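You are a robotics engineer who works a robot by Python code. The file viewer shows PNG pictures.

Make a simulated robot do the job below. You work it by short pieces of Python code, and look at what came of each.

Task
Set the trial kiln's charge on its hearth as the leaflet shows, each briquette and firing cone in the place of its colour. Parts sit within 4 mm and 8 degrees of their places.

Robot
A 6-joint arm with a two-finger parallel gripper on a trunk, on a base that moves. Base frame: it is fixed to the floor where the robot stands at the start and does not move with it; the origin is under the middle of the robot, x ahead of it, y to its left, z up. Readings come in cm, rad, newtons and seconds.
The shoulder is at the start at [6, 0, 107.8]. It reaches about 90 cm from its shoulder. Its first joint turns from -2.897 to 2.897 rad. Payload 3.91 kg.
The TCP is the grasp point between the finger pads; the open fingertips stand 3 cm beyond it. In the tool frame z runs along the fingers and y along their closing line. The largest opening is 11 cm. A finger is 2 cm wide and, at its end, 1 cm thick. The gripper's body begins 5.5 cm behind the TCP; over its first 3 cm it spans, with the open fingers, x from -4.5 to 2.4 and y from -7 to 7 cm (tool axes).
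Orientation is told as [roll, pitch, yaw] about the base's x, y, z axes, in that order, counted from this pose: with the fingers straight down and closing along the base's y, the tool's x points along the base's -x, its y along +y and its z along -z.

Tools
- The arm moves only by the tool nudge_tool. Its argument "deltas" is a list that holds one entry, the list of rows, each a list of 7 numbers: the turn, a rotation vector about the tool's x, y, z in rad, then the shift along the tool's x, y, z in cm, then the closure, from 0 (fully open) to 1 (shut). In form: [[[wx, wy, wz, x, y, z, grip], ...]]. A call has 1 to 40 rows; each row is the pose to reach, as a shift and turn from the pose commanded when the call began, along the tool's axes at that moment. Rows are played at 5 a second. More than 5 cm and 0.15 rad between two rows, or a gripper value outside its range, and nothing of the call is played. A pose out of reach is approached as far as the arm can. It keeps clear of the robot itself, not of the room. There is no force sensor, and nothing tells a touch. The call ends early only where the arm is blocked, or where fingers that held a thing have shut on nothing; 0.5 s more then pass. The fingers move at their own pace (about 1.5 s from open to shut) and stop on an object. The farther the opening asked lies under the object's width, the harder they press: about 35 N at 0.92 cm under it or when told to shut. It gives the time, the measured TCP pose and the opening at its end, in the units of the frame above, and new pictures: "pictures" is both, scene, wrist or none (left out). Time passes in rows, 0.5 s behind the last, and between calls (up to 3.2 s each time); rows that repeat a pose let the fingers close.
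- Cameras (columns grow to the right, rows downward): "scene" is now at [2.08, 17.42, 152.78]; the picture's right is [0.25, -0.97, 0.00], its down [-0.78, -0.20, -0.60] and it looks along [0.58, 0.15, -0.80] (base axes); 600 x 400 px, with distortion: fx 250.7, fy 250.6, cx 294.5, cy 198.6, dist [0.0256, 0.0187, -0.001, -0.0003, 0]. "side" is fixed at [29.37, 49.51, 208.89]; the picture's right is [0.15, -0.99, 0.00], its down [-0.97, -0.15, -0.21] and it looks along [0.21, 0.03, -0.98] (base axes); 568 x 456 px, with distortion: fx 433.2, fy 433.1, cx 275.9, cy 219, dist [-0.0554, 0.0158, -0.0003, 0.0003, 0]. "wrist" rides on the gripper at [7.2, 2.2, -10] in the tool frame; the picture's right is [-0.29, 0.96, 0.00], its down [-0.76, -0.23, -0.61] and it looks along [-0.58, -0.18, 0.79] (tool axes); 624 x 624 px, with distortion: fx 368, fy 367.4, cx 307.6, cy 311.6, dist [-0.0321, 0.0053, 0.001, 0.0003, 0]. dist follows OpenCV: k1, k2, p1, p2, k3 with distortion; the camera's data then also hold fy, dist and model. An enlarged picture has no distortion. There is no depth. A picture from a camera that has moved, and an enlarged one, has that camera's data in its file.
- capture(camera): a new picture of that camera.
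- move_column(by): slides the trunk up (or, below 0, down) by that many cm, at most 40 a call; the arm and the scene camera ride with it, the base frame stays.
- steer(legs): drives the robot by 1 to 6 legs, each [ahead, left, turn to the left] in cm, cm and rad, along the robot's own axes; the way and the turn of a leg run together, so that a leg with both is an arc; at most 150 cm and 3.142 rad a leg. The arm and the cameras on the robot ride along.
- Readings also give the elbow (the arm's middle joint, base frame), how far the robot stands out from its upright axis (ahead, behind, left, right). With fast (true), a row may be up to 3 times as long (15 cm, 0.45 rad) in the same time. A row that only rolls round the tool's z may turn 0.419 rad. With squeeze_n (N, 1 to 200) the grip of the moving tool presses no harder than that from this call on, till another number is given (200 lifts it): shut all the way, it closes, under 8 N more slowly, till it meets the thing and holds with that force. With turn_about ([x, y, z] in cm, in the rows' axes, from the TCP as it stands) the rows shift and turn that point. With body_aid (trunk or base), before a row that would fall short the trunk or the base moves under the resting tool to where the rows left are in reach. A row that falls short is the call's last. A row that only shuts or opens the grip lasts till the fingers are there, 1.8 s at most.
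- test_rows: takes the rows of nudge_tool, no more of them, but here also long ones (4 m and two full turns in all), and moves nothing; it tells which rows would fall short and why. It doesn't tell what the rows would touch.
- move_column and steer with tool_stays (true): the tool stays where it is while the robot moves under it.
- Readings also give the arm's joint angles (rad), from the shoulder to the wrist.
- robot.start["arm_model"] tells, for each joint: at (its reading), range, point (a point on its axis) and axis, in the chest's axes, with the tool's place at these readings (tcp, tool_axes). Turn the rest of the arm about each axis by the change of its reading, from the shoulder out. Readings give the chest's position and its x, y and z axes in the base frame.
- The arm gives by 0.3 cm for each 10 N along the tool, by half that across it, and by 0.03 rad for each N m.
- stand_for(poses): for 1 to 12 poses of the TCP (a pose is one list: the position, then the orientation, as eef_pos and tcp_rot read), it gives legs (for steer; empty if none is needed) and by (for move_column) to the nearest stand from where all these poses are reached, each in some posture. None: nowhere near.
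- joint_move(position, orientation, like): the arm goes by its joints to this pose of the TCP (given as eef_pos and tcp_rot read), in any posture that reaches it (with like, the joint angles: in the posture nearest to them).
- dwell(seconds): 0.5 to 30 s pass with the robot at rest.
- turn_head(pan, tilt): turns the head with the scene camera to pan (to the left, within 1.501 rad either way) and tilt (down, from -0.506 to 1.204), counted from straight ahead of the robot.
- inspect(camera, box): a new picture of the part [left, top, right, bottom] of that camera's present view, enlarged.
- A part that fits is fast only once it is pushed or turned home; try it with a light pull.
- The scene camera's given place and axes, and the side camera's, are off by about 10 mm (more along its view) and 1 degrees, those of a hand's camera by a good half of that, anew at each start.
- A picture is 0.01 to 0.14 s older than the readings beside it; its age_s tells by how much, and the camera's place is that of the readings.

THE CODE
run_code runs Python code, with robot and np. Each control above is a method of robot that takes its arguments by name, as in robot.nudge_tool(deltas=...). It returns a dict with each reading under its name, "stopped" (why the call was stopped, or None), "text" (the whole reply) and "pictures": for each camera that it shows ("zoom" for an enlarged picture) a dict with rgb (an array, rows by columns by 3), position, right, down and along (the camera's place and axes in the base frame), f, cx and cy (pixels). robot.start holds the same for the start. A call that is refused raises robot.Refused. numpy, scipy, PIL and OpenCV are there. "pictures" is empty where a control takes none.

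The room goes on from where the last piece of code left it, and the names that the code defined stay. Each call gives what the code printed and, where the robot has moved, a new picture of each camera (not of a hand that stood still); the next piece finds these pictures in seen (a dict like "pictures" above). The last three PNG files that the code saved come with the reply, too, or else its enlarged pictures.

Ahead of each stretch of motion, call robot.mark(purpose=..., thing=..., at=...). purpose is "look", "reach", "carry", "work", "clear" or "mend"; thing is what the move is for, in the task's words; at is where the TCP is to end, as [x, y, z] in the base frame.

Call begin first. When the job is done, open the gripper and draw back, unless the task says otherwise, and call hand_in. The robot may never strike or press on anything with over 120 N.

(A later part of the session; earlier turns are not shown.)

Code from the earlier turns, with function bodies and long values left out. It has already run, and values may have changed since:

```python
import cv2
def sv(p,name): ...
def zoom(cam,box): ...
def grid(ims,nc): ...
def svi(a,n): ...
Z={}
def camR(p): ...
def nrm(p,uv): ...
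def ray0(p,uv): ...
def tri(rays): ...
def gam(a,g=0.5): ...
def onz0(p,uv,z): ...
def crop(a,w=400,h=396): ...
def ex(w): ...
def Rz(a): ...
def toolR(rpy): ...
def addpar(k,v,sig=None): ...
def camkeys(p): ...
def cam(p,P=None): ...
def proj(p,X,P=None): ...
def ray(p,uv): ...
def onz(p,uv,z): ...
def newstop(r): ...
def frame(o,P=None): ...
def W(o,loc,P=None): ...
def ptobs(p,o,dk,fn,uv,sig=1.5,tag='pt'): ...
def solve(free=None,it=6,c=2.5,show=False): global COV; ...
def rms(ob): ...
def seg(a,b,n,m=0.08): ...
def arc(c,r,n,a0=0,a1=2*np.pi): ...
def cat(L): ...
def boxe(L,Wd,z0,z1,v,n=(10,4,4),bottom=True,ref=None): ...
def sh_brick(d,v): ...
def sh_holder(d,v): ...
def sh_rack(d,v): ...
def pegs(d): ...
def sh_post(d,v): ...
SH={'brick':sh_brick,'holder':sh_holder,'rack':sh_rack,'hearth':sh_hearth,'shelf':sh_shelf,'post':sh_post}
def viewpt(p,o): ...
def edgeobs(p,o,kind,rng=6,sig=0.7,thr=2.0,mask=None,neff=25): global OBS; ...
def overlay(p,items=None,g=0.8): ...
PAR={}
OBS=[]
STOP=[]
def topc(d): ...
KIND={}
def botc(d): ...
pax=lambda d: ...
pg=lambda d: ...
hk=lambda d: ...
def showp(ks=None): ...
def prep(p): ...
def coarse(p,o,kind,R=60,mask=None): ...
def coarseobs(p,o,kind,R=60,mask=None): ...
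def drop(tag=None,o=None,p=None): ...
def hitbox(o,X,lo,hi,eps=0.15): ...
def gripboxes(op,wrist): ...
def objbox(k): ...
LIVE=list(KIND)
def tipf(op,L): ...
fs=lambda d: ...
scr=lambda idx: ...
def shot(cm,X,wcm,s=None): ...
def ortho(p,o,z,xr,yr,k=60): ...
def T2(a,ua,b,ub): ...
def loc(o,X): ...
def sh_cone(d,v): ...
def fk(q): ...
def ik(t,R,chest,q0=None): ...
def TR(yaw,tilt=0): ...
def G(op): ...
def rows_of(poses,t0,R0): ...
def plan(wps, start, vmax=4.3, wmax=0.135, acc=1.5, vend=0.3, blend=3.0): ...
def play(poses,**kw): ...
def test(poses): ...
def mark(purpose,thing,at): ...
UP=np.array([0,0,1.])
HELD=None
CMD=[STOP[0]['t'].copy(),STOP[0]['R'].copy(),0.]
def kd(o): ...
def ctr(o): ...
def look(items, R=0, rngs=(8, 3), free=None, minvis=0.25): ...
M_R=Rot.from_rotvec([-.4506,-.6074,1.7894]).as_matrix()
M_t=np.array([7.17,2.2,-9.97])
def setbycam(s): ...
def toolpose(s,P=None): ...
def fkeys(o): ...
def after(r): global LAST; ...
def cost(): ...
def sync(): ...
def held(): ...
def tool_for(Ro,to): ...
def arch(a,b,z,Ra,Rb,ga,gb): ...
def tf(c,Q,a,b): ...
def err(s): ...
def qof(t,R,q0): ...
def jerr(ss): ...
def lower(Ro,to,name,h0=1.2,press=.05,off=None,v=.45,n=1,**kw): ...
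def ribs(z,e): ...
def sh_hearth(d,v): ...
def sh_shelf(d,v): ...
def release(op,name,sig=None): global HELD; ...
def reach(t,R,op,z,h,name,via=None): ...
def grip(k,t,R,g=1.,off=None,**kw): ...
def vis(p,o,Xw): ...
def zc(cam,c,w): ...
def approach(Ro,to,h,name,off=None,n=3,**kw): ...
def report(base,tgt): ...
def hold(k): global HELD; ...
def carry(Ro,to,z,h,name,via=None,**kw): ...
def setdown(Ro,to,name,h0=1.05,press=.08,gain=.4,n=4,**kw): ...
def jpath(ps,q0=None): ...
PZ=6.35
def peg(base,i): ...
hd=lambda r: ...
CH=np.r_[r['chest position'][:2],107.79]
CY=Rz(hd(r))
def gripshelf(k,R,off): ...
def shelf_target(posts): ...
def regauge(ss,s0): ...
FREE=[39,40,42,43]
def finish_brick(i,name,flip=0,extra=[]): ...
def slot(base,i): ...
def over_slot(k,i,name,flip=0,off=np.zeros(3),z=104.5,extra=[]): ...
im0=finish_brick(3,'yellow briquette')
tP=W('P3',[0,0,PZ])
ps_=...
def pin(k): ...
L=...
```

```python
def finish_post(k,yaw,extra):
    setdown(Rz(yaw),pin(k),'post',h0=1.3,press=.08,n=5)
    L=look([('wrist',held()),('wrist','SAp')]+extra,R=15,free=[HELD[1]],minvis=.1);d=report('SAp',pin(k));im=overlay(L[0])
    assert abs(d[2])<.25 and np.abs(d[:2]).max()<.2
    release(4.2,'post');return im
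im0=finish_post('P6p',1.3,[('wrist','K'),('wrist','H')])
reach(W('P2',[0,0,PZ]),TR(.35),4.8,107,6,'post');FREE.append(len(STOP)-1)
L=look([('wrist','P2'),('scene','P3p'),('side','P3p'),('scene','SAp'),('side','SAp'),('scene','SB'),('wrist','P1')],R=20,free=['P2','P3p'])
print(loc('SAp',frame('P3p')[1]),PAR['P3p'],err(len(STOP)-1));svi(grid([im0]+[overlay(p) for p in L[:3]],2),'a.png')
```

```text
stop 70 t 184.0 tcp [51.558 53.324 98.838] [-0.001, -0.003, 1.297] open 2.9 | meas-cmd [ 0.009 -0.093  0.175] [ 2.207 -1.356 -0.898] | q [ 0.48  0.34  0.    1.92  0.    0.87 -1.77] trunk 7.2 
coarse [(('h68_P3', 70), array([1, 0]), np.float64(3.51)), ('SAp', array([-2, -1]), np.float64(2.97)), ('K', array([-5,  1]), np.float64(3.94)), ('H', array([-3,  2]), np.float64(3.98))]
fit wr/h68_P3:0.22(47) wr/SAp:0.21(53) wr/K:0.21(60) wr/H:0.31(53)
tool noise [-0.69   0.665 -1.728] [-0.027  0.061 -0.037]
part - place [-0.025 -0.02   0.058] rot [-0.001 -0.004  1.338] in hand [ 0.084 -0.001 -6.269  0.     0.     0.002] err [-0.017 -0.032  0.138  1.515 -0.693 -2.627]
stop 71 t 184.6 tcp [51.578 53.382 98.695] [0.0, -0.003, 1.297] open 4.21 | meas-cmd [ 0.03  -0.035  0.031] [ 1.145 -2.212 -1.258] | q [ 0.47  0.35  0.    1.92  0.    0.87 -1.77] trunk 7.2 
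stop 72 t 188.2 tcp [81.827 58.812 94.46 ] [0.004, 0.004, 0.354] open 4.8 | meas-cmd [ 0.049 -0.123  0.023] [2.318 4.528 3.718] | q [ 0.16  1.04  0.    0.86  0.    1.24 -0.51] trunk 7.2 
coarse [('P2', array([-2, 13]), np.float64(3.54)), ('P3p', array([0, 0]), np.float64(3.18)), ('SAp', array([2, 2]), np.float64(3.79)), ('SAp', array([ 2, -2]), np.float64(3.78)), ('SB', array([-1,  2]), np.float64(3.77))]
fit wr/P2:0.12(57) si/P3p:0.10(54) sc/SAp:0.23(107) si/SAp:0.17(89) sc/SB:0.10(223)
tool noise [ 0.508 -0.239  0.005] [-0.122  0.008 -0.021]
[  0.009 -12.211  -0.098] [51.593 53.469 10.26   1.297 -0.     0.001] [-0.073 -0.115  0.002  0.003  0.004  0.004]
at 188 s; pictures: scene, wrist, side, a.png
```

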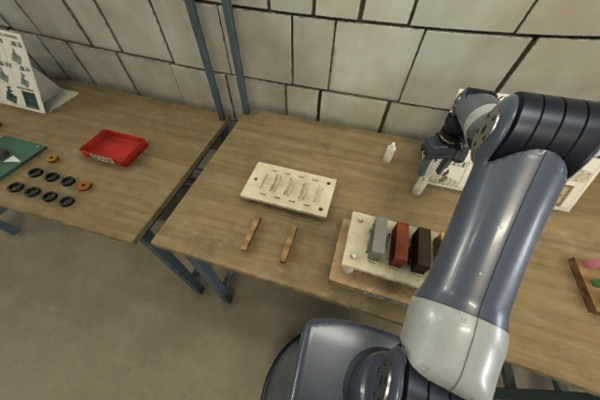

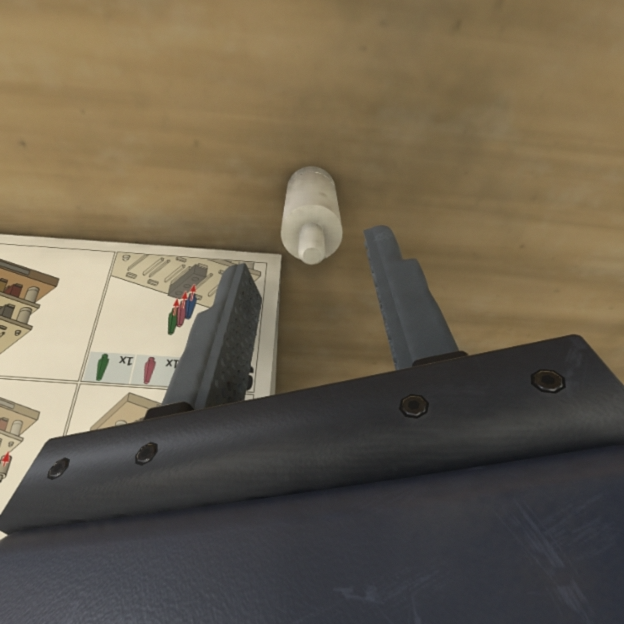

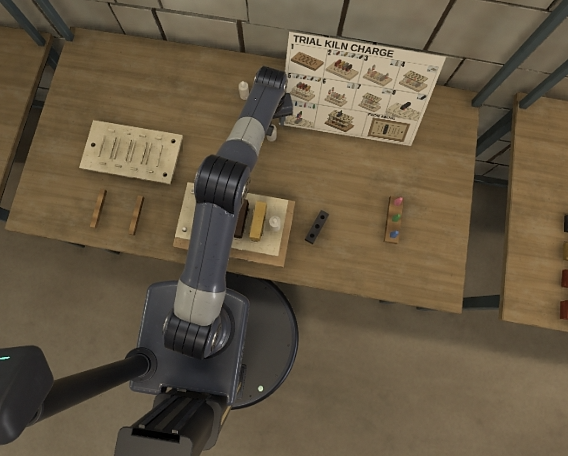

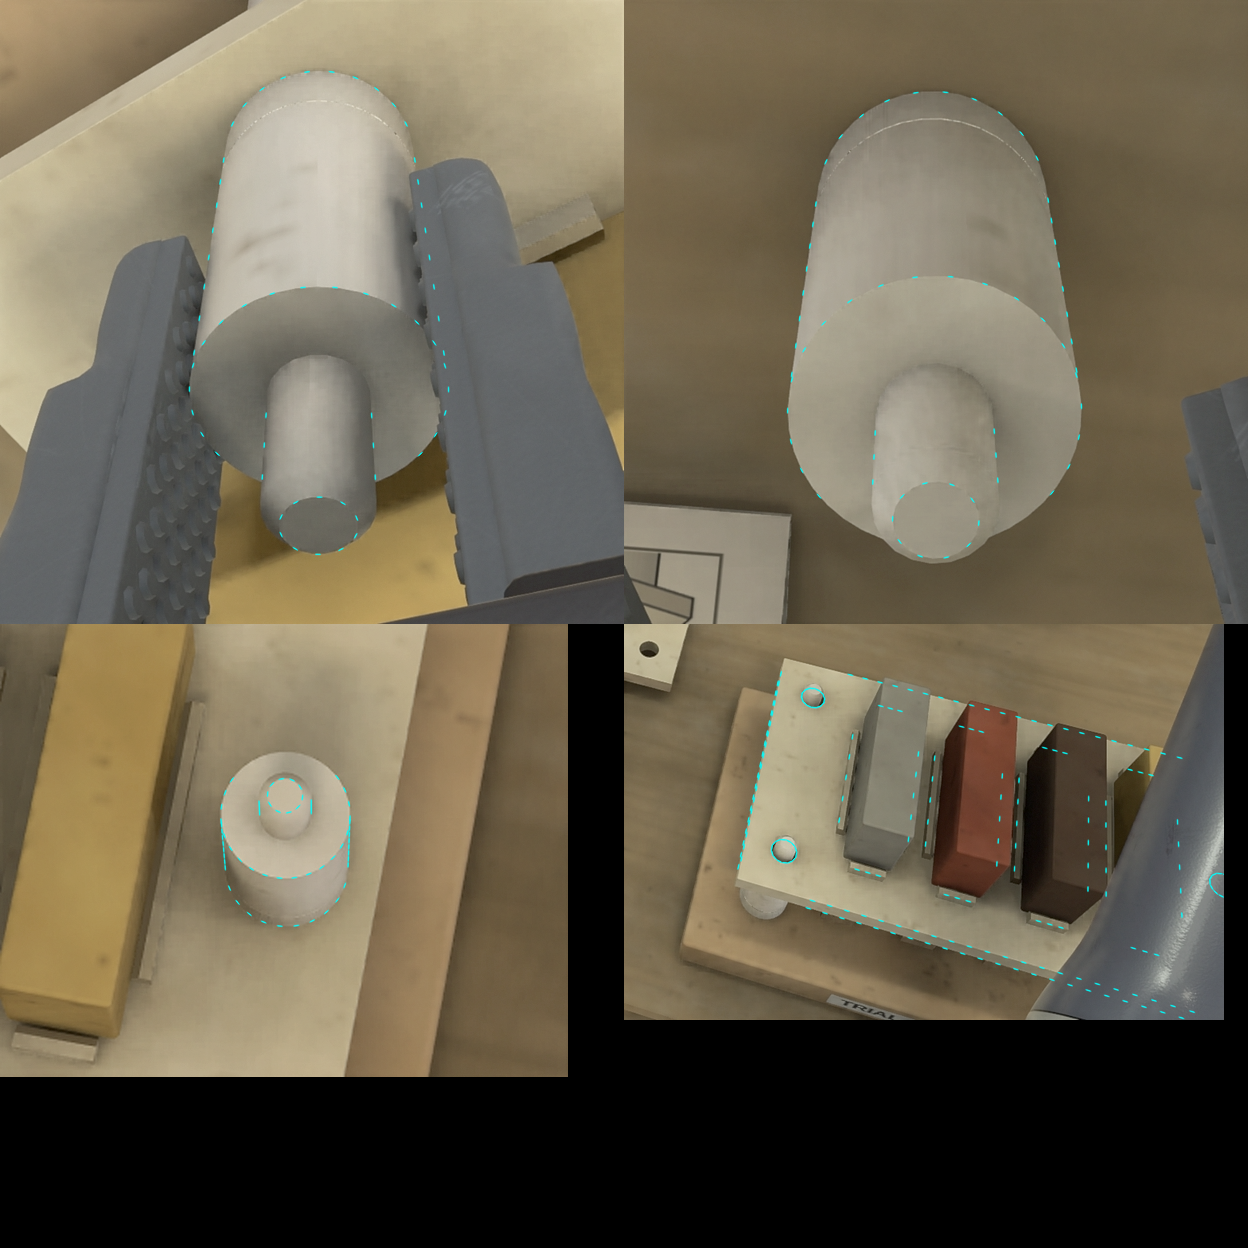

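```python
grip('P2',W('P2',[0,0,PZ]),TR(.35),off=np.array([0,-.05,.03]))
assert 2.5<LAST['opening']<3.2
carry(Rz(-.8),pin('P5p'),106.8,2.0,'post');FREE.append(len(STOP)-1)
L=look([('wrist',held()),('wrist','SAp'),('scene',held()),('side',held()),('wrist','G1p'),('wrist','H'),('scene','SAp'),('scene','SB')],R=20,minvis=.12,free=[HELD[1]])
d=report('SAp',pin('P5p'));svi(grid([overlay(p) for p in L[:2]],2),'a.png')
```

```text
stop 73 t 190.3 tcp [81.67  59.021 88.407] [0.004, -0.004, 0.353] open 2.9 | meas-cmd [-0.108  0.036 -0.001] [ 5.553 -2.869  4.601] | q [ 0.16  1.12  0.    0.9   0.    1.12 -0.51] trunk 7.2 
in hand [ 0.043 -0.145 -6.319 -0.355 -0.004  0.005]
stop 74 t 192.2 tcp [ 75.903  62.226 106.512] [-0.001, -0.003, 0.153] open 0.0 | meas-cmd [ 28.8   -15.879   5.749] [  2.424   2.405 951.711] | q [ 0.12  0.73  0.    1.05  0.    1.36 -0.26] trunk 7.2 STOPPED time_s: 192.2
eef_pos: [75.84, 62.26, 106.6]
tcp_rot: [-0.001, -0.003, 0.153]
opening: 0.0
joint angles: [0.119, 0.728, 0.0, 1.051, 0.0, 1.361, -0.265]
elbow: [43.3, 65.6, 137.01]
joints allow a turn about the tool's z of: [3.142, -2.618]
trunk travel left (down, up): [-51.8, 7.2]
robot x, y, heading: [15.63, 68.15, 0.005]
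stands out: [64.7, 29.6, 29.6, 29.6]
chest position: [15.91, 68.31, 107.82]
chest axes: [[1.0, 0.005, -0.0011], [-0.005, 1.0, -0.0003], [0.0011, 0.0003, 1.0]]
head pan, tilt: [0.257, 0.932]
stopped in row 7: the held thing left the tool; the commanded pose is now the measured one
Traceback (most recent call last):
  File "code55", line 4, in <module>
    carry(Rz(-.8),pin('P5p'),106.8,2.0,'post');FREE.append(len(STOP)-1)
    ~~~~~^^^^^^^^^^^^^^^^^^^^^^^^^^^^^^^^^^^^^
RuntimeError: stopped
at 192 s; pictures: scene, wrist, side
```

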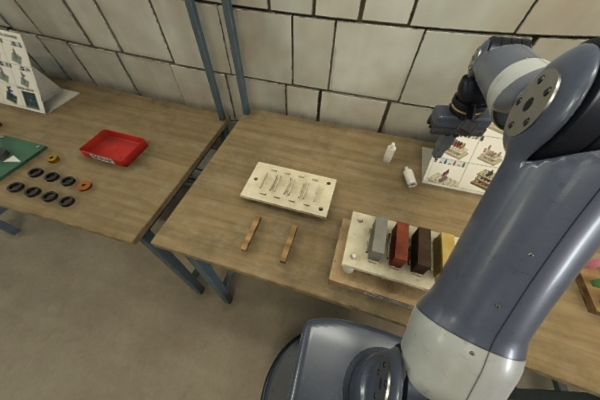

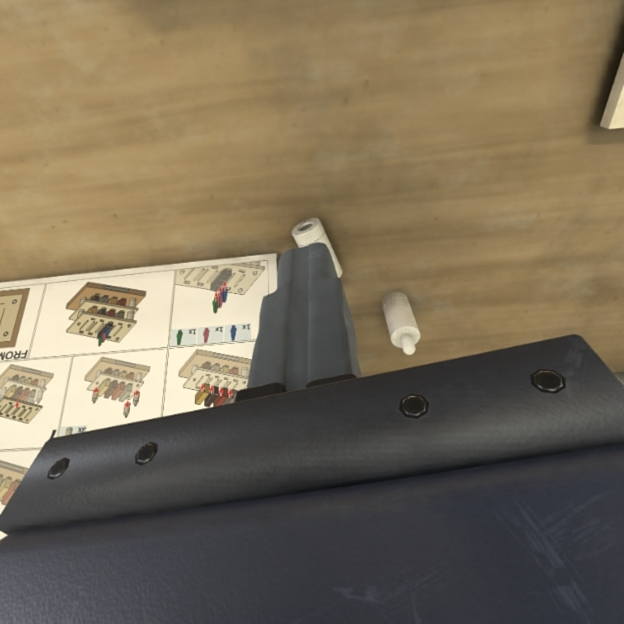

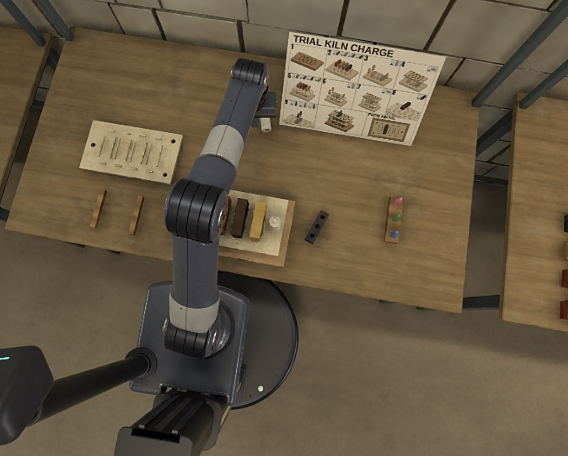

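```python
HELD=None;s=len(STOP)-1;STOP[s]['live']=list(LIVE)
ims=[]
for rep in range(2):
    for cm in('scene','side','wrist'):
        p=shot(cm,[86,62,83.5],20);Z['f_'+cm]=p;ims.append(gam(p['rgb'],.8))
svi(grid(ims[:3],3),'a.png');svi(grid(ims[3:],3),'b.png')
print(robot.capture(camera='side')['text'])
```

```text
taken
at 192 s; pictures: a.png, b.png
```

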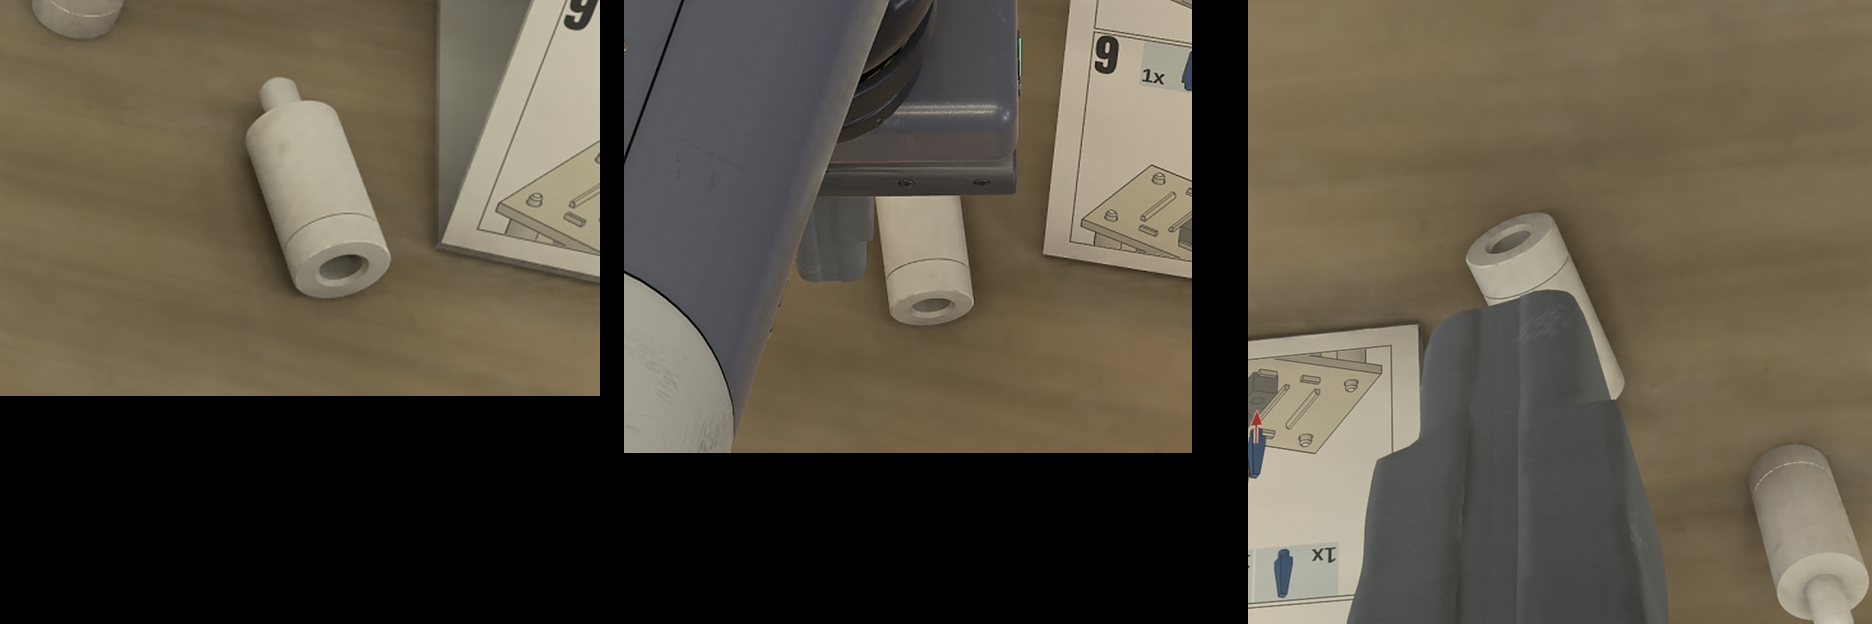

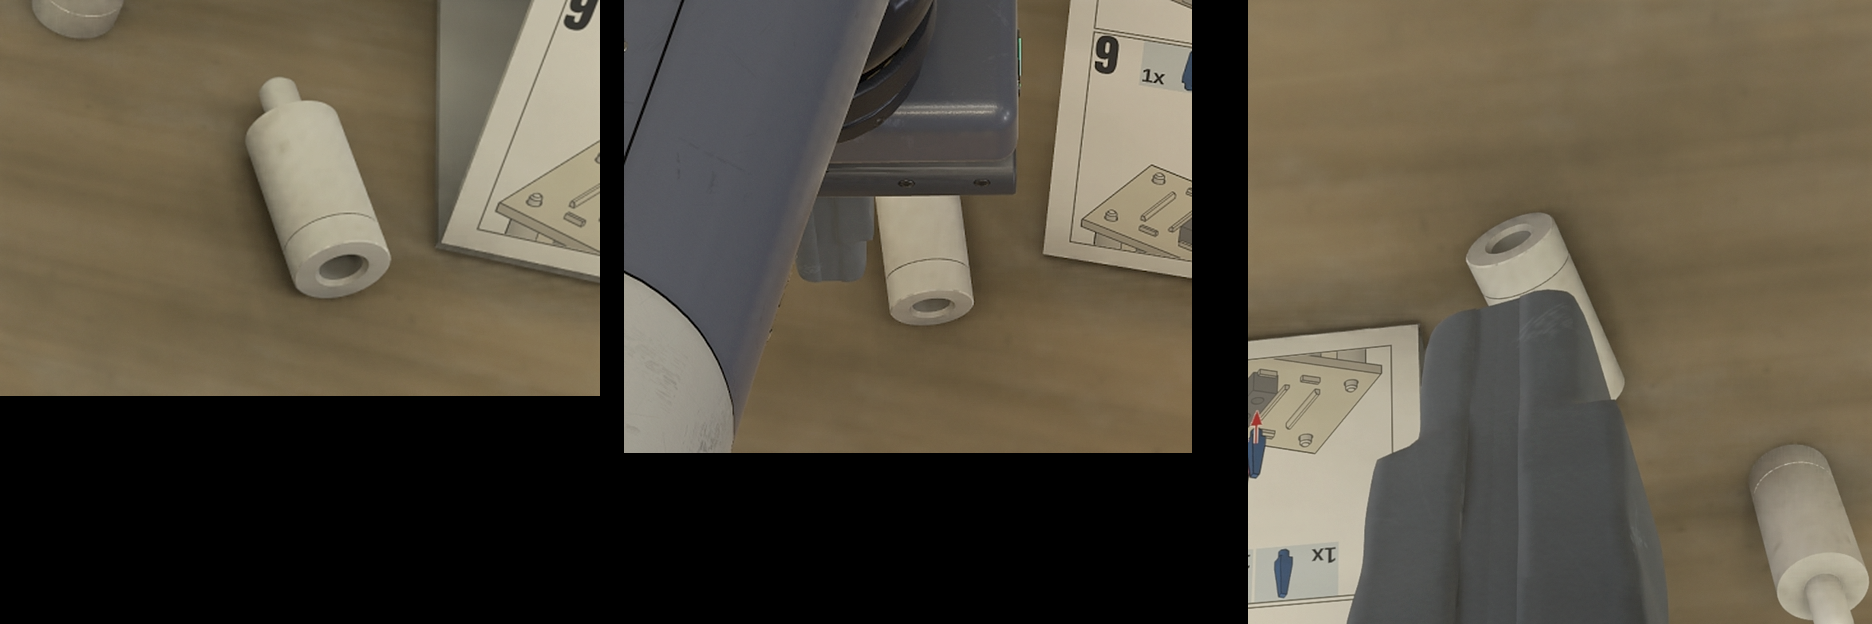

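```python
sock=tri([ray(Z['f_scene'],(342,269)),ray(Z['f_side'],(931-624,306)),ray(Z['f_wrist'],(1509-1248,239))]);print('socket',sock)
tip=onz(Z['f_scene'],(277,87),sock[0][2]);ax=(tip-sock[0]);print('tip',tip,np.linalg.norm(ax),np.arctan2(ax[1],ax[0]))
lc=tri([ray(Z['f_scene'],(441,243)),ray(Z['f_side'],(1044-624,254)),ray(Z['f_wrist'],(1418-1248,325))]);print('leaflet corner',lc)
ps=[shot('scene',[100.8,56.7,108.6],14),shot('side',[100.8,56.7,108.6],14),Z['s_P2'],shot('wrist',[90,57,90],24)]
print('stand foot',onz(Z['f_scene'],(436,246),82.11),onz(Z['f_scene'],(438,2),82.11))
# leaflet's left edge: planes through two cameras
def plane(p,u1,u2): o,a=ray(p,u1);b=ray(p,u2)[1];return np.cross(a,b)
dl=np.cross(plane(Z['f_scene'],(441,243),(536,0)),plane(Z['f_side'],(1044-624,254),(1069-624,0)));print('edge dir',dl/dl[2])
def wire(im,p,R,t,lo,hi,col=(255,0,0)):
    C=np.array([[x,y,z] for x in(lo[0],hi[0]) for y in(lo[1],hi[1]) for z in(lo[2],hi[2])]);u=proj(p,C@R.T+t)
    for i in range(8):
        for b in(1,2,4):
            if not i&b: cv2.line(im,tuple(int(round(q)) for q in u[i]),tuple(int(round(q)) for q in u[i|b]),col,1,cv2.LINE_AA)
ims=[]
for p in [Z['c_g']]+[ob['p'] for ob in OBS if ob['tag']=='edge' and ob['o']==('h41_SA',42) and ob['p']['cam']!='wrist']+[Z['f_side']]:
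    im=np.ascontiguousarray(gam(p['rgb'],.7));R,t=toolpose(p['stop']);wire(im,p,R@M_R,t+R@M_t,(-1.5,-1.5,-3.3),(1.5,1.5,0));wire(im,p,R,t,(-2.4,-5.8,-8),(2.4,5.8,-5.5),(0,255,0));ims.append(im)
svi(grid(ims,2),'a.png');svi(grid([gam(p['rgb'],.8) for p in ps],2),'b.png')
```

```text
socket (array([83.128, 60.749, 83.546]), [np.float64(0.03651438583180534), np.float64(0.013144540786847531), np.float64(0.042409740829507284)])
tip [91.001 62.862 83.546] 8.151069444021642 0.2623036216360558
leaflet corner (array([86.198, 57.136, 82.463]), [np.float64(0.04035228140212368), np.float64(0.06377237135152503), np.float64(0.09576178627846062)])
stand foot [86.348 57.119 82.11 ] [98.447 56.757 82.11 ]
edge dir [ 0.526 -0.011  1.   ]
at 192 s; pictures: a.png, b.png
```

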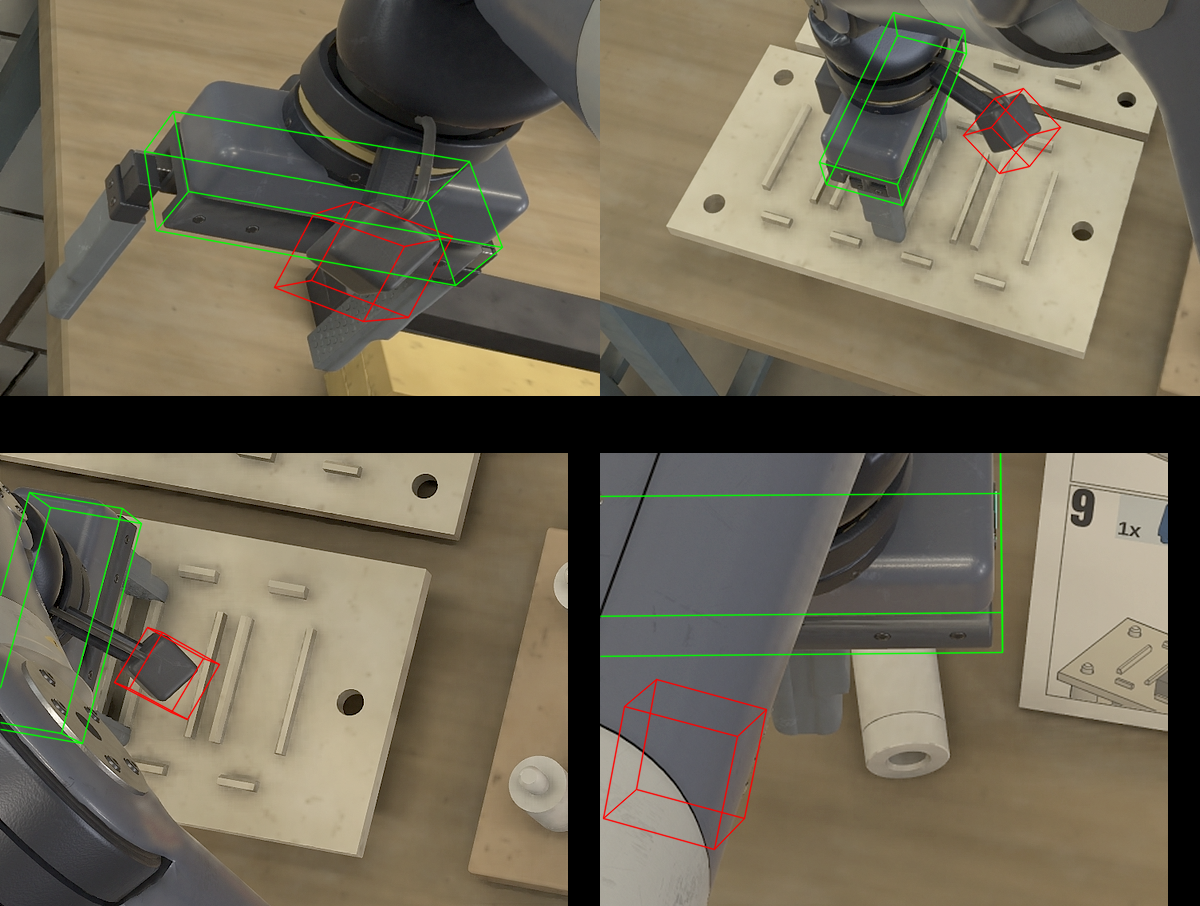

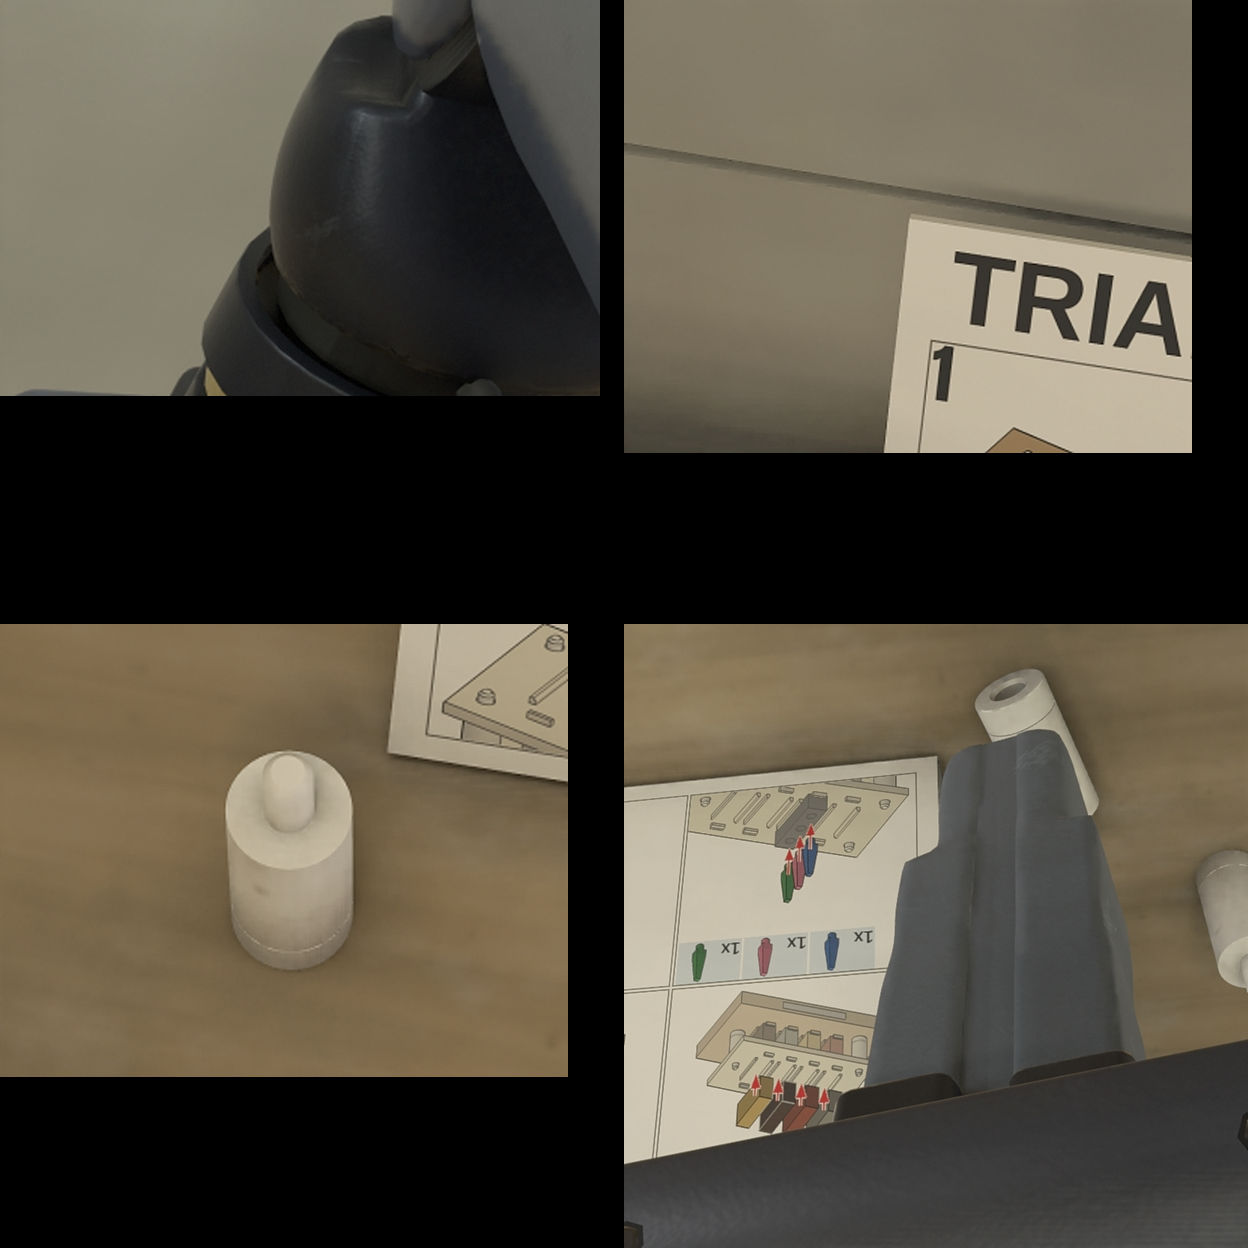

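```python
def boxpts(lo,hi,st=.5):
    g=[np.linspace(a,b,max(2,int((b-a)/st)+1)) for a,b in zip(lo,hi)];P=np.stack(np.meshgrid(*g,indexing='ij'),-1).reshape(-1,3)
    return P[(np.isclose(P,lo)|np.isclose(P,hi)).any(1)]
def hand(op):
    h=op/2;D={'body':np.vstack([boxpts((-2.4,-5.6,-11.5),(2.4,5.6,-5.5)),boxpts((-4.5,-2.5,-11.5),(-2.4,2.5,-6.5))]),'cam':boxpts((-1.5,-1.5,-3.6),(1.5,1.5,0))@M_R.T+M_t}
    F=[]
    for s in(1,-1):
        for th,z0,z1,w in((1.,1,2.96,1.),(1.6,-4.3,1,1.05),(1.8,-6.5,-4.3,1.3)):
            y=sorted((s*h,s*(h+th)));F.append(boxpts((-w,y[0],z0),(w,y[1],z1)))
    D['fing']=np.vstack(F);a=np.linspace(0,2*np.pi,30);D['wrist']=np.vstack([np.c_[4.7*np.cos(a),4.7*np.sin(a),z+0*a] for z in np.arange(-25,-11,1.)]);return D
def dbox(P,R,t,lo,hi):
    q=(P-t)@R;d=np.maximum(np.array(lo)-q,q-np.array(hi));return (np.linalg.norm(np.maximum(d,0),axis=1)+np.minimum(d.max(1),0)).min()
RL=Rz(-.038)@ex([0,np.arctan(.53),0])
def clearance(poses,op,skip=()):
    ob={'leaflet':(RL,np.array([86.15,57.15,82.46]),(0,-42,-3),(14,0,30.5)),'table':(np.eye(3),np.zeros(3),(37,-4,70),(110,135,82.11)),'chest':(np.eye(3),CH*[1,1,0],(-15,-17.5,70),(18.5,17.5,91.5)),'battens':(np.eye(3),np.zeros(3),(44,93,82),(58,110,83.9))}
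    for k in LIVE:
        if k not in skip:
            for i,(lo,hi) in enumerate(objbox(k)): ob[k+'.%d'%i]=frame(k)+(lo,np.array(hi)+[0,0,1.]*np.array(KIND[k] in('shelf','hearth')))
    H=hand(op);best={}
    for i,(t,R,g) in enumerate(poses):
        for n,P in H.items():
            Pw=P@R.T+t
            for k,b in ob.items():
                d=dbox(Pw,*b)
                if d<best.get((n,k),(1e9,))[0]: best[(n,k)]=(round(float(d),2),i)
    return sorted([(v,k) for k,v in best.items()])[:7]
hdg=.262;s0_=np.array([83.13,60.75,83.61]);av=Rz(hdg)[:,0]
def lygrasp(s0_,hdg,a,lean,d=.9,tilt=0):
    av=Rz(hdg)[:,0];R=ex(-av*lean)@TR(hdg,tilt);return s0_+av*a-R[:,2]*(2.96-d),R
for a,lean in((3.8,0),(3.8,.15),(3.3,.15),(3.3,.2)):
    t,R=lygrasp(s0_,hdg,a,lean);print(a,lean,t,clearance([(t,R,0)],4.3)[:5])
tL,RLg=lygrasp(s0_,hdg,3.4,.15)
for psi in(-.9,-1.05,-1.2):
    Rp=TR(psi,np.pi/2);tp=pin('P4p')+UP*3.4-Rp[:,2]*2.06
    print(psi,clearance([(tp,Rp,0)],4.2))
    w=[(tL+UP*6,RLg,1),(np.array([78,67,104.]),TR(.1,.25),1),(np.array([63,78,111.]),TR(psi*.8,1.2),1),(tp+UP*11,Rp,1),(tp+UP*2,Rp,1)]
    ps_=plan(w,[tL,RLg,1.],blend=4,vmax=3.6);Q=jpath(ps_,ik(CY.T@(tL-CH),CY.T@RLg,np.zeros(3))[0]);print(Q[0],Q[-1],clearance(ps_[2:],3)[:4])
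```

```text
3.8 0 [86.8   61.734 85.67 ] [((0.17, 0), ('body', 'leaflet')), ((0.6, 0), ('fing', 'table')), ((0.87, 0), ('fing', 'leaflet')), ((3.84, 0), ('wrist', 'leaflet')), ((5.42, 0), ('body', 'P1.1'))]
3.8 0.15 [86.721 62.032 85.647] [((0.14, 0), ('fing', 'table')), ((1.13, 0), ('fing', 'leaflet')), ((1.38, 0), ('body', 'leaflet')), ((4.79, 0), ('body', 'P1.1')), ((4.94, 0), ('body', 'P1.0'))]
3.3 0.15 [86.238 61.902 85.647] [((0.14, 0), ('fing', 'table')), ((1.11, 0), ('fing', 'leaflet')), ((1.58, 0), ('body', 'leaflet')), ((5.26, 0), ('body', 'P1.1')), ((5.3, 0), ('body', 'P1.0'))]
3.3 0.2 [86.211 62.    85.629] [((-0.01, 0), ('fing', 'table')), ((1.12, 0), ('fing', 'leaflet')), ((2.0, 0), ('body', 'leaflet')), ((5.12, 0), ('body', 'P1.0')), ((5.12, 0), ('body', 'P1.1'))]
-0.9 [((0.02, 0), ('body', 'SAp.0')), ((0.72, 0), ('fing', 'G1p.0')), ((1.13, 0), ('fing', 'SAp.0')), ((2.0, 0), ('fing', 'P4p.1')), ((2.16, 0), ('body', 'P5p.1')), ((2.45, 0), ('cam', 'battens')), ((2.61, 0), ('body', 'P5p.0'))]
rows 22 max step [0.097 0.141 0.    0.142 0.287 0.165 0.387] min [-0.876  0.342  0.     0.686 -1.421  0.586 -0.26 ] max [0.059 1.273 0.    1.931 0.001 1.651 2.857] err 0.0
[ 0.059  1.273  0.     0.686 -0.157  1.141 -0.253] [-0.876  0.97   0.     1.881 -1.369  1.631  2.857] [((1.12, 19), ('fing', 'G1p.0')), ((2.02, 19), ('body', 'SAp.0')), ((2.99, 19), ('body', 'P5p.1')), ((3.16, 19), ('fing', 'SAp.0'))]
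-1.05 [((1.01, 0), ('fing', 'G1p.0')), ((1.19, 0), ('body', 'SAp.0')), ((1.37, 0), ('fing', 'SAp.0')), ((1.97, 0), ('fing', 'P4p.1')), ((2.13, 0), ('cam', 'battens')), ((2.88, 0), ('cam', 'table')), ((3.52, 0), ('body', 'P5p.0'))]
rows 23 max step [0.089 0.129 0.    0.135 0.252 0.152 0.351] min [-0.851  0.371  0.     0.686 -1.325  0.631 -0.261] max [0.059 1.273 0.    1.829 0.002 1.726 2.787] err 0.0
[ 0.059  1.273  0.     0.686 -0.157  1.141 -0.253] [-0.851  0.994  0.     1.775 -1.257  1.691  2.787] [((1.34, 20), ('fing', 'G1p.0')), ((2.35, 20), ('body', 'SAp.0')), ((3.38, 20), ('fing', 'SAp.0')), ((3.56, 20), ('fing', 'P4p.1'))]
-1.2 [((1.36, 0), ('fing', 'G1p.0')), ((1.38, 0), ('fing', 'SAp.0')), ((1.89, 0), ('cam', 'battens')), ((1.95, 0), ('fing', 'P4p.1')), ((2.46, 0), ('body', 'SAp.0')), ((2.88, 0), ('cam', 'table')), ((3.64, 0), ('fing', 'P4p.0'))]
rows 24 max step [0.081 0.12  0.    0.13  0.224 0.143 0.324] min [-0.819  0.399  0.     0.686 -1.238  0.672 -0.261] max [0.059 1.273 0.    1.764 0.003 1.808 2.73 ] err 0.0
[ 0.059  1.273  0.     0.686 -0.157  1.141 -0.253] [-0.819  1.022  0.     1.668 -1.158  1.763  2.73 ] [((1.61, 21), ('fing', 'G1p.0')), ((3.19, 21), ('body', 'SAp.0')), ((3.38, 21), ('fing', 'SAp.0')), ((3.5, 21), ('cam', 'battens'))]
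at 192 s; pictures: none, as the robot has not moved
```

```python
def sh_post(d,v):
    r,h,rp,ht,rt=d[:5];a=np.arctan2(v[1],v[0]);D=np.hypot(v[0],v[1]);b=np.arccos(min(1,1.5/D));E=[]
    E.append(arc((0,0,h),r,20,a-2.3,a+2.3) if v[2]>8 else arc((0,0,h),r,12,a-b*.9,a+b*.9))
    if v[2]>10: E.append(arc((0,0,ht),rt,10))
    if D>3:
        E.append(arc((0,0,0),r,10,a-b*.9,a+b*.9) if v[2]>-1.5 else arc((0,0,0),r,22))
        for s in(1,-1):
            u=np.array([np.cos(a+s*b),np.sin(a+s*b),0]);E.append(seg(u*r,u*r+[0,0,h],8))
            if v[2]>6: b2=np.arccos(.6/D);u=np.array([np.cos(a+s*b2),np.sin(a+s*b2),0]);E.append(seg(u*rp+[0,0,h+.3],u*rp+[0,0,ht-.6],3))
    return cat(E)
SH['post']=sh_post
addpar('P2f',[83.13,60.75,1.5,0,-np.sin(hdg)*np.pi/2,np.cos(hdg)*np.pi/2],[1,1,.03,1e-5,.1,.1]);KIND['P2f']='post';LIVE.append('P2f');STOP[-1]['live']=list(LIVE)
OBS.append(dict(keys=['P2f'],f=lambda P:np.array([(np.hypot(*P['P2f'][4:])-np.pi/2)/.003]),tag='prior',o='P2f',p=None,sig=1))
look([('wrist','P1'),('wrist','P2f'),('scene','P2f'),('side','P2f'),('scene','SB'),('scene','P1'),('scene','SAp')],R=15,free=['P2f'],minvis=.15)
def lypose(): R,t=frame('P2f');return t,np.arctan2(R[1,2],R[0,2])
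print(lypose())
sync();CMD[2]=1.;S1=len(STOP)-1;STOP[S1]['cmd']=[np.copy(c) for c in CMD];FREE=[S1]
tL,RLg=lygrasp(*lypose(),4.0,.14);mark('mend','fallen post',tL)
ps_=plan([(tL+UP*12+[-.6,.3,0],RLg,G(4.3),2.6),(tL+UP*5,RLg,G(4.3),2.2),(tL+UP*3.4,RLg,G(4.3),1.)],CMD,blend=3);print(test(ps_),clearance(ps_,4.3))
s=play(ps_);FREE.append(s)
old=lypose();drop('edge',o='P2f')
L=look([('wrist','P2f'),('scene','P2f'),('side','P2f'),('wrist','P1'),('scene','SB'),('scene','P1'),('scene','SAp')],R=25,free=['P2f'],minvis=.15)
print(old,lypose(),err(s));svi(grid([overlay(p) for p in L[:2]],2),'a.png')
```

```text
coarse [('P1', array([1, 5]), np.float64(3.59)), ('P2f', array([5, 4]), np.float64(2.94)), ('P2f', array([1, 3]), np.float64(3.64)), ('P2f', array([2, 4]), np.float64(3.85)), ('SB', array([-1,  2]), np.float64(3.77)), ('P1', array([0, 1]), np.float64(3.56)), ('SAp', array([1, 1]), np.float64(3.77))]
fit wr/P1:0.13(54) wr/P2f:0.43(27) sc/P2f:0.50(47) si/P2f:0.50(25) sc/SB:0.11(223) sc/P1:0.24(59) sc/SAp:0.30(113)
tool noise [-1.154  0.931  1.492] [-0.109 -0.024  0.086]
(array([83.063, 60.732, 83.536]), np.float64(0.2718683548645844))
every row is in reach [((1.18, 10), ('fing', 'P2f.0')), ((1.67, 10), ('fing', 'leaflet')), ((2.12, 10), ('fing', 'P2f.1')), ((2.49, 10), ('body', 'leaflet')), ((3.5, 10), ('fing', 'table')), ((6.5, 10), ('body', 'P1.1')), ((6.72, 10), ('wrist', 'leaflet'))]
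stop 75 t 194.8 tcp [86.662 62.114 88.871] [-0.134, 0.0, 0.269] open 4.34 | meas-cmd [-0.177  0.031 -0.105] [ 3.952 -0.62  -2.356] | q [ 0.06  1.23  0.    0.67 -0.14  1.2  -0.28] trunk 7.2 
coarse [('P2f', array([-1, -3]), np.float64(3.57)), ('P2f', array([2, 0]), np.float64(3.85)), ('P2f', array([0, 1]), np.float64(4.0)), ('SB', array([-1,  2]), np.float64(3.76)), ('P1', array([0, 1]), np.float64(3.42)), ('SAp', array([1, 1]), np.float64(3.74))]
fit wr/P2f:0.33(47) sc/P2f:0.63(37) si/P2f:0.43(25) sc/SB:0.13(223) sc/P1:0.12(57) sc/SAp:0.29(91)
tool noise [ 0.059 -0.184 -0.144] [0.025 0.013 0.034]
(array([83.063, 60.732, 83.536]), np.float64(0.2718683548645844)) (array([83.051, 60.742, 83.57 ]), np.float64(0.26969115159269214)) [-0.152  0.044 -0.071  0.004 -0.001 -0.002]
at 195 s; pictures: scene, wrist, side, a.png
```

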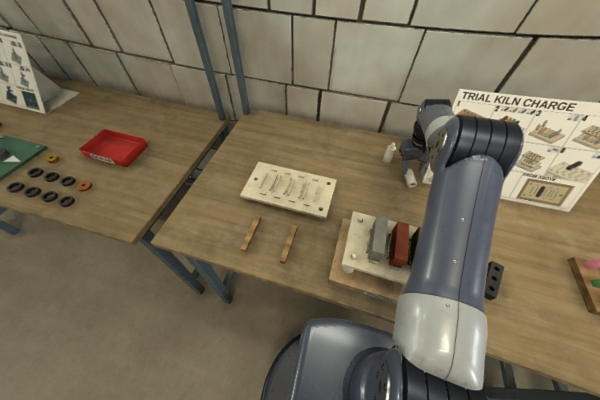

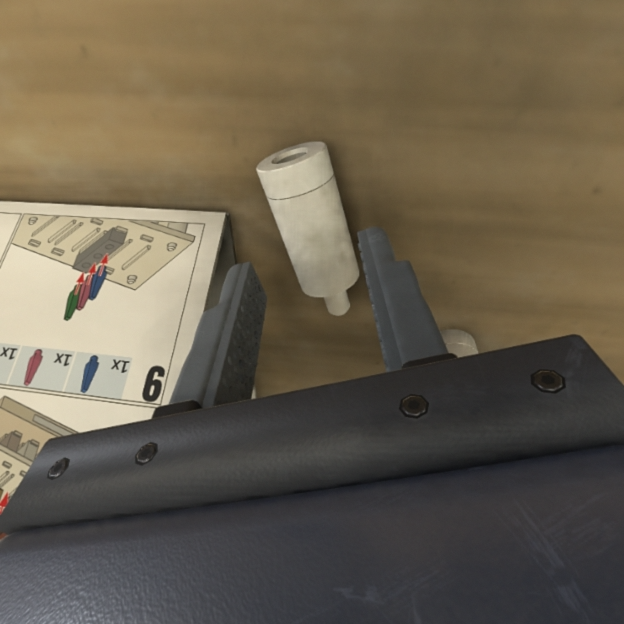

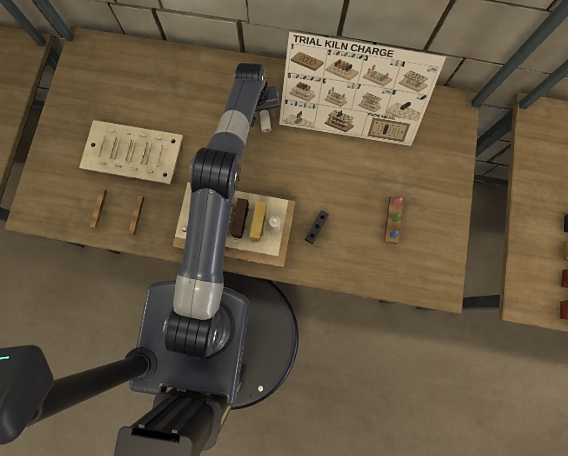

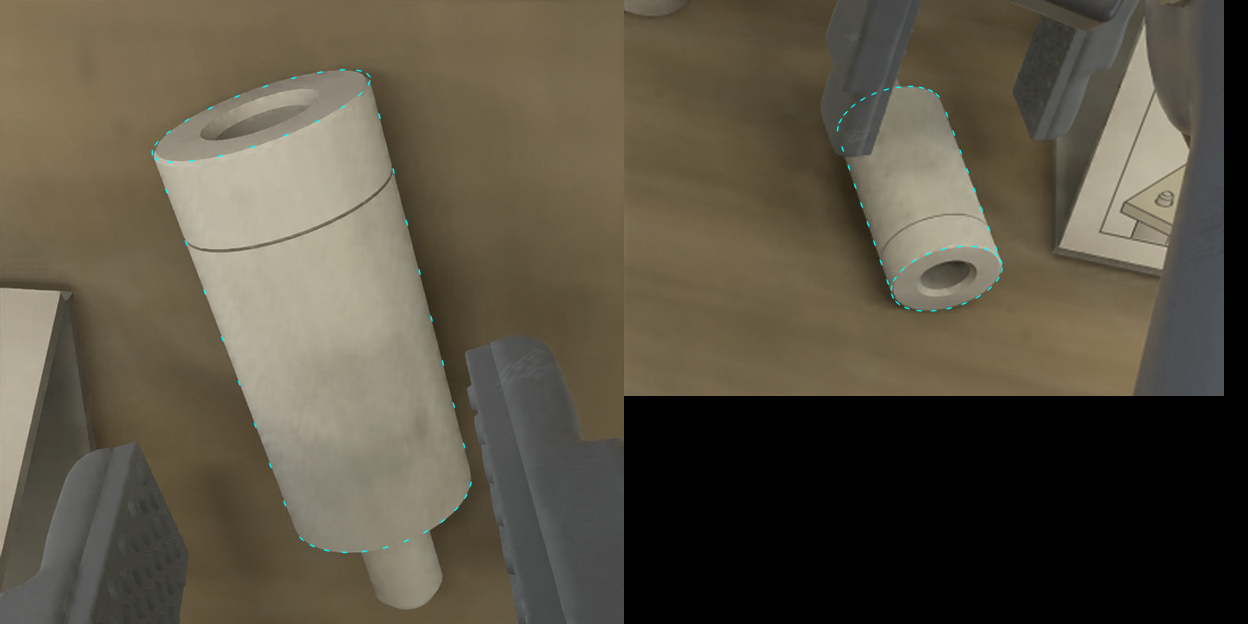

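```python
tL,RLg=lygrasp(*lypose(),4.0,.14,d=.95);mark('mend','fallen post',tL);print(clearance([(tL,RLg,0)],4.3,skip=['P2f'])[:4])
grip('P2f',tL,RLg,off=np.array([-.08,.02,.0]))
assert 2.6<LAST['opening']<3.2
look([('wrist',held()),('scene',held()),('side',held()),('scene','SB'),('scene','P1')],R=15,free=[HELD[1]],minvis=.15);print(PAR[HELD[1]])
tp,Rp=tool_for(Rz(-1.2),pin('P4p'));mark('mend','fallen post',tp)
w=[(CMD[0]+[-.6,.4,6],RLg,1),(np.array([78,67,104.]),TR(.1,.25),1),(np.array([63,78,110.]),TR(-.96,1.2),1),(tp+UP*10,Rp,1),(tp+UP*4,Rp,1,2.),(tp+UP*2.6,Rp,1,.7)]
ps_=plan(w,CMD,blend=4,vmax=3.2,wmax=.11,acc=.9);m=test(ps_);print(m,clearance(ps_[2:],3)[:5]);jpath(ps_);assert m.startswith('every row')
s=play(ps_);FREE.append(s)
L=look([('wrist',held()),('scene',held()),('side',held()),('wrist','SAp'),('wrist','P4p'),('wrist','G1p'),('scene','SAp'),('side','SAp'),('scene','K'),('scene','P3p')],R=25,minvis=.15,free=[HELD[1]])
d=report('SAp',pin('P4p'));svi(grid([overlay(p) for p in L[:4]],2),'a.png')
```

```text
[((0.08, 0), ('fing', 'table')), ((1.14, 0), ('fing', 'leaflet')), ((1.29, 0), ('body', 'leaflet')), ((4.7, 0), ('body', 'P1.1'))]
stop 76 t 196.5 tcp [86.948 62.159 85.592] [-0.138, -0.002, 0.271] open 2.87 | meas-cmd [0.037 0.101 0.032] [ 4.821 -0.954  2.016] | q [ 0.06  1.29  0.    0.65 -0.14  1.16 -0.27] trunk 7.2 
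in hand [-4.139 -0.044 -2.037 -0.137  0.005  1.561]
coarse [(('h76_P2f', 76), array([2, 6]), np.float64(3.1)), (('h76_P2f', 76), array([1, 2]), np.float64(3.72)), (('h76_P2f', 76), array([-1,  1]), np.float64(3.9)), ('SB', array([-1,  2]), np.float64(3.76)), ('P1', array([-1,  1]), np.float64(3.49))]
fit wr/h76_P2f:0.58(28) sc/h76_P2f:0.61(22) si/h76_P2f:0.31(18) sc/SB:0.10(223) sc/P1:0.10(58)
tool noise [ 0.118 -0.521  0.262] [-0.088 -0.058  0.053]
[-4.048  0.002 -2.125  0.     0.002  1.556]
every row is in reach [((1.86, 27), ('fing', 'G1p.0')), ((3.24, 0), ('fing', 'leaflet')), ((4.11, 0), ('body', 'leaflet')), ((4.21, 27), ('body', 'SAp.0')), ((4.64, 27), ('fing', 'SAp.0'))]
rows 30 max step [0.067 0.103 0.    0.121 0.189 0.118 0.272] min [-0.819  0.41   0.     0.651 -1.237  0.662 -0.272] max [0.061 1.286 0.    1.772 0.007 1.795 2.702] err 0.0
stop 77 t 203.6 tcp [57.554 79.652 98.992] [-0.307, -1.557, -0.898] open 2.87 | meas-cmd [ 0.215  0.016 -0.118] [-2.192  2.077 -2.859] | q [-0.82  0.98  0.    1.68 -1.16  1.76  2.7 ] trunk 7.2 
coarse [(('h76_P2f', 77), array([ 0, -1]), np.float64(2.95)), (('h76_P2f', 77), array([3, 5]), np.float64(3.03)), ('SAp', array([-11,   5]), np.float64(1.87)), ('P4p', array([14, -8]), np.float64(3.77)), ('G1p', array([ 8, -1]), np.float64(2.0)), ('SAp', array([ 3, -2]), np.float64(3.73)), ('K', array([-1, -2]), np.float64(4.0)), ('P3p', array([3, 0]), np.float64(3.58))]
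fit wr/h76_P2f:0.66(42) si/h76_P2f:0.43(51) wr/SAp:0.91(24) wr/P4p:0.17(5) wr/G1p:0.51(12) si/SAp:0.24(161) sc/K:0.53(76) sc/P3p:0.49(52)
tool noise [ 1.553  0.883 -0.937] [-0.1   -0.062  0.021]
part - place [ 0.087 -0.043  2.497] rot [-0.003  0.008 -1.165] in hand [-4.053 -0.001 -2.114  0.    -0.001  1.563] err [ 0.115 -0.046 -0.098 -0.639  2.964 -3.793]
at 204 s; pictures: scene, wrist, side, a.png
```

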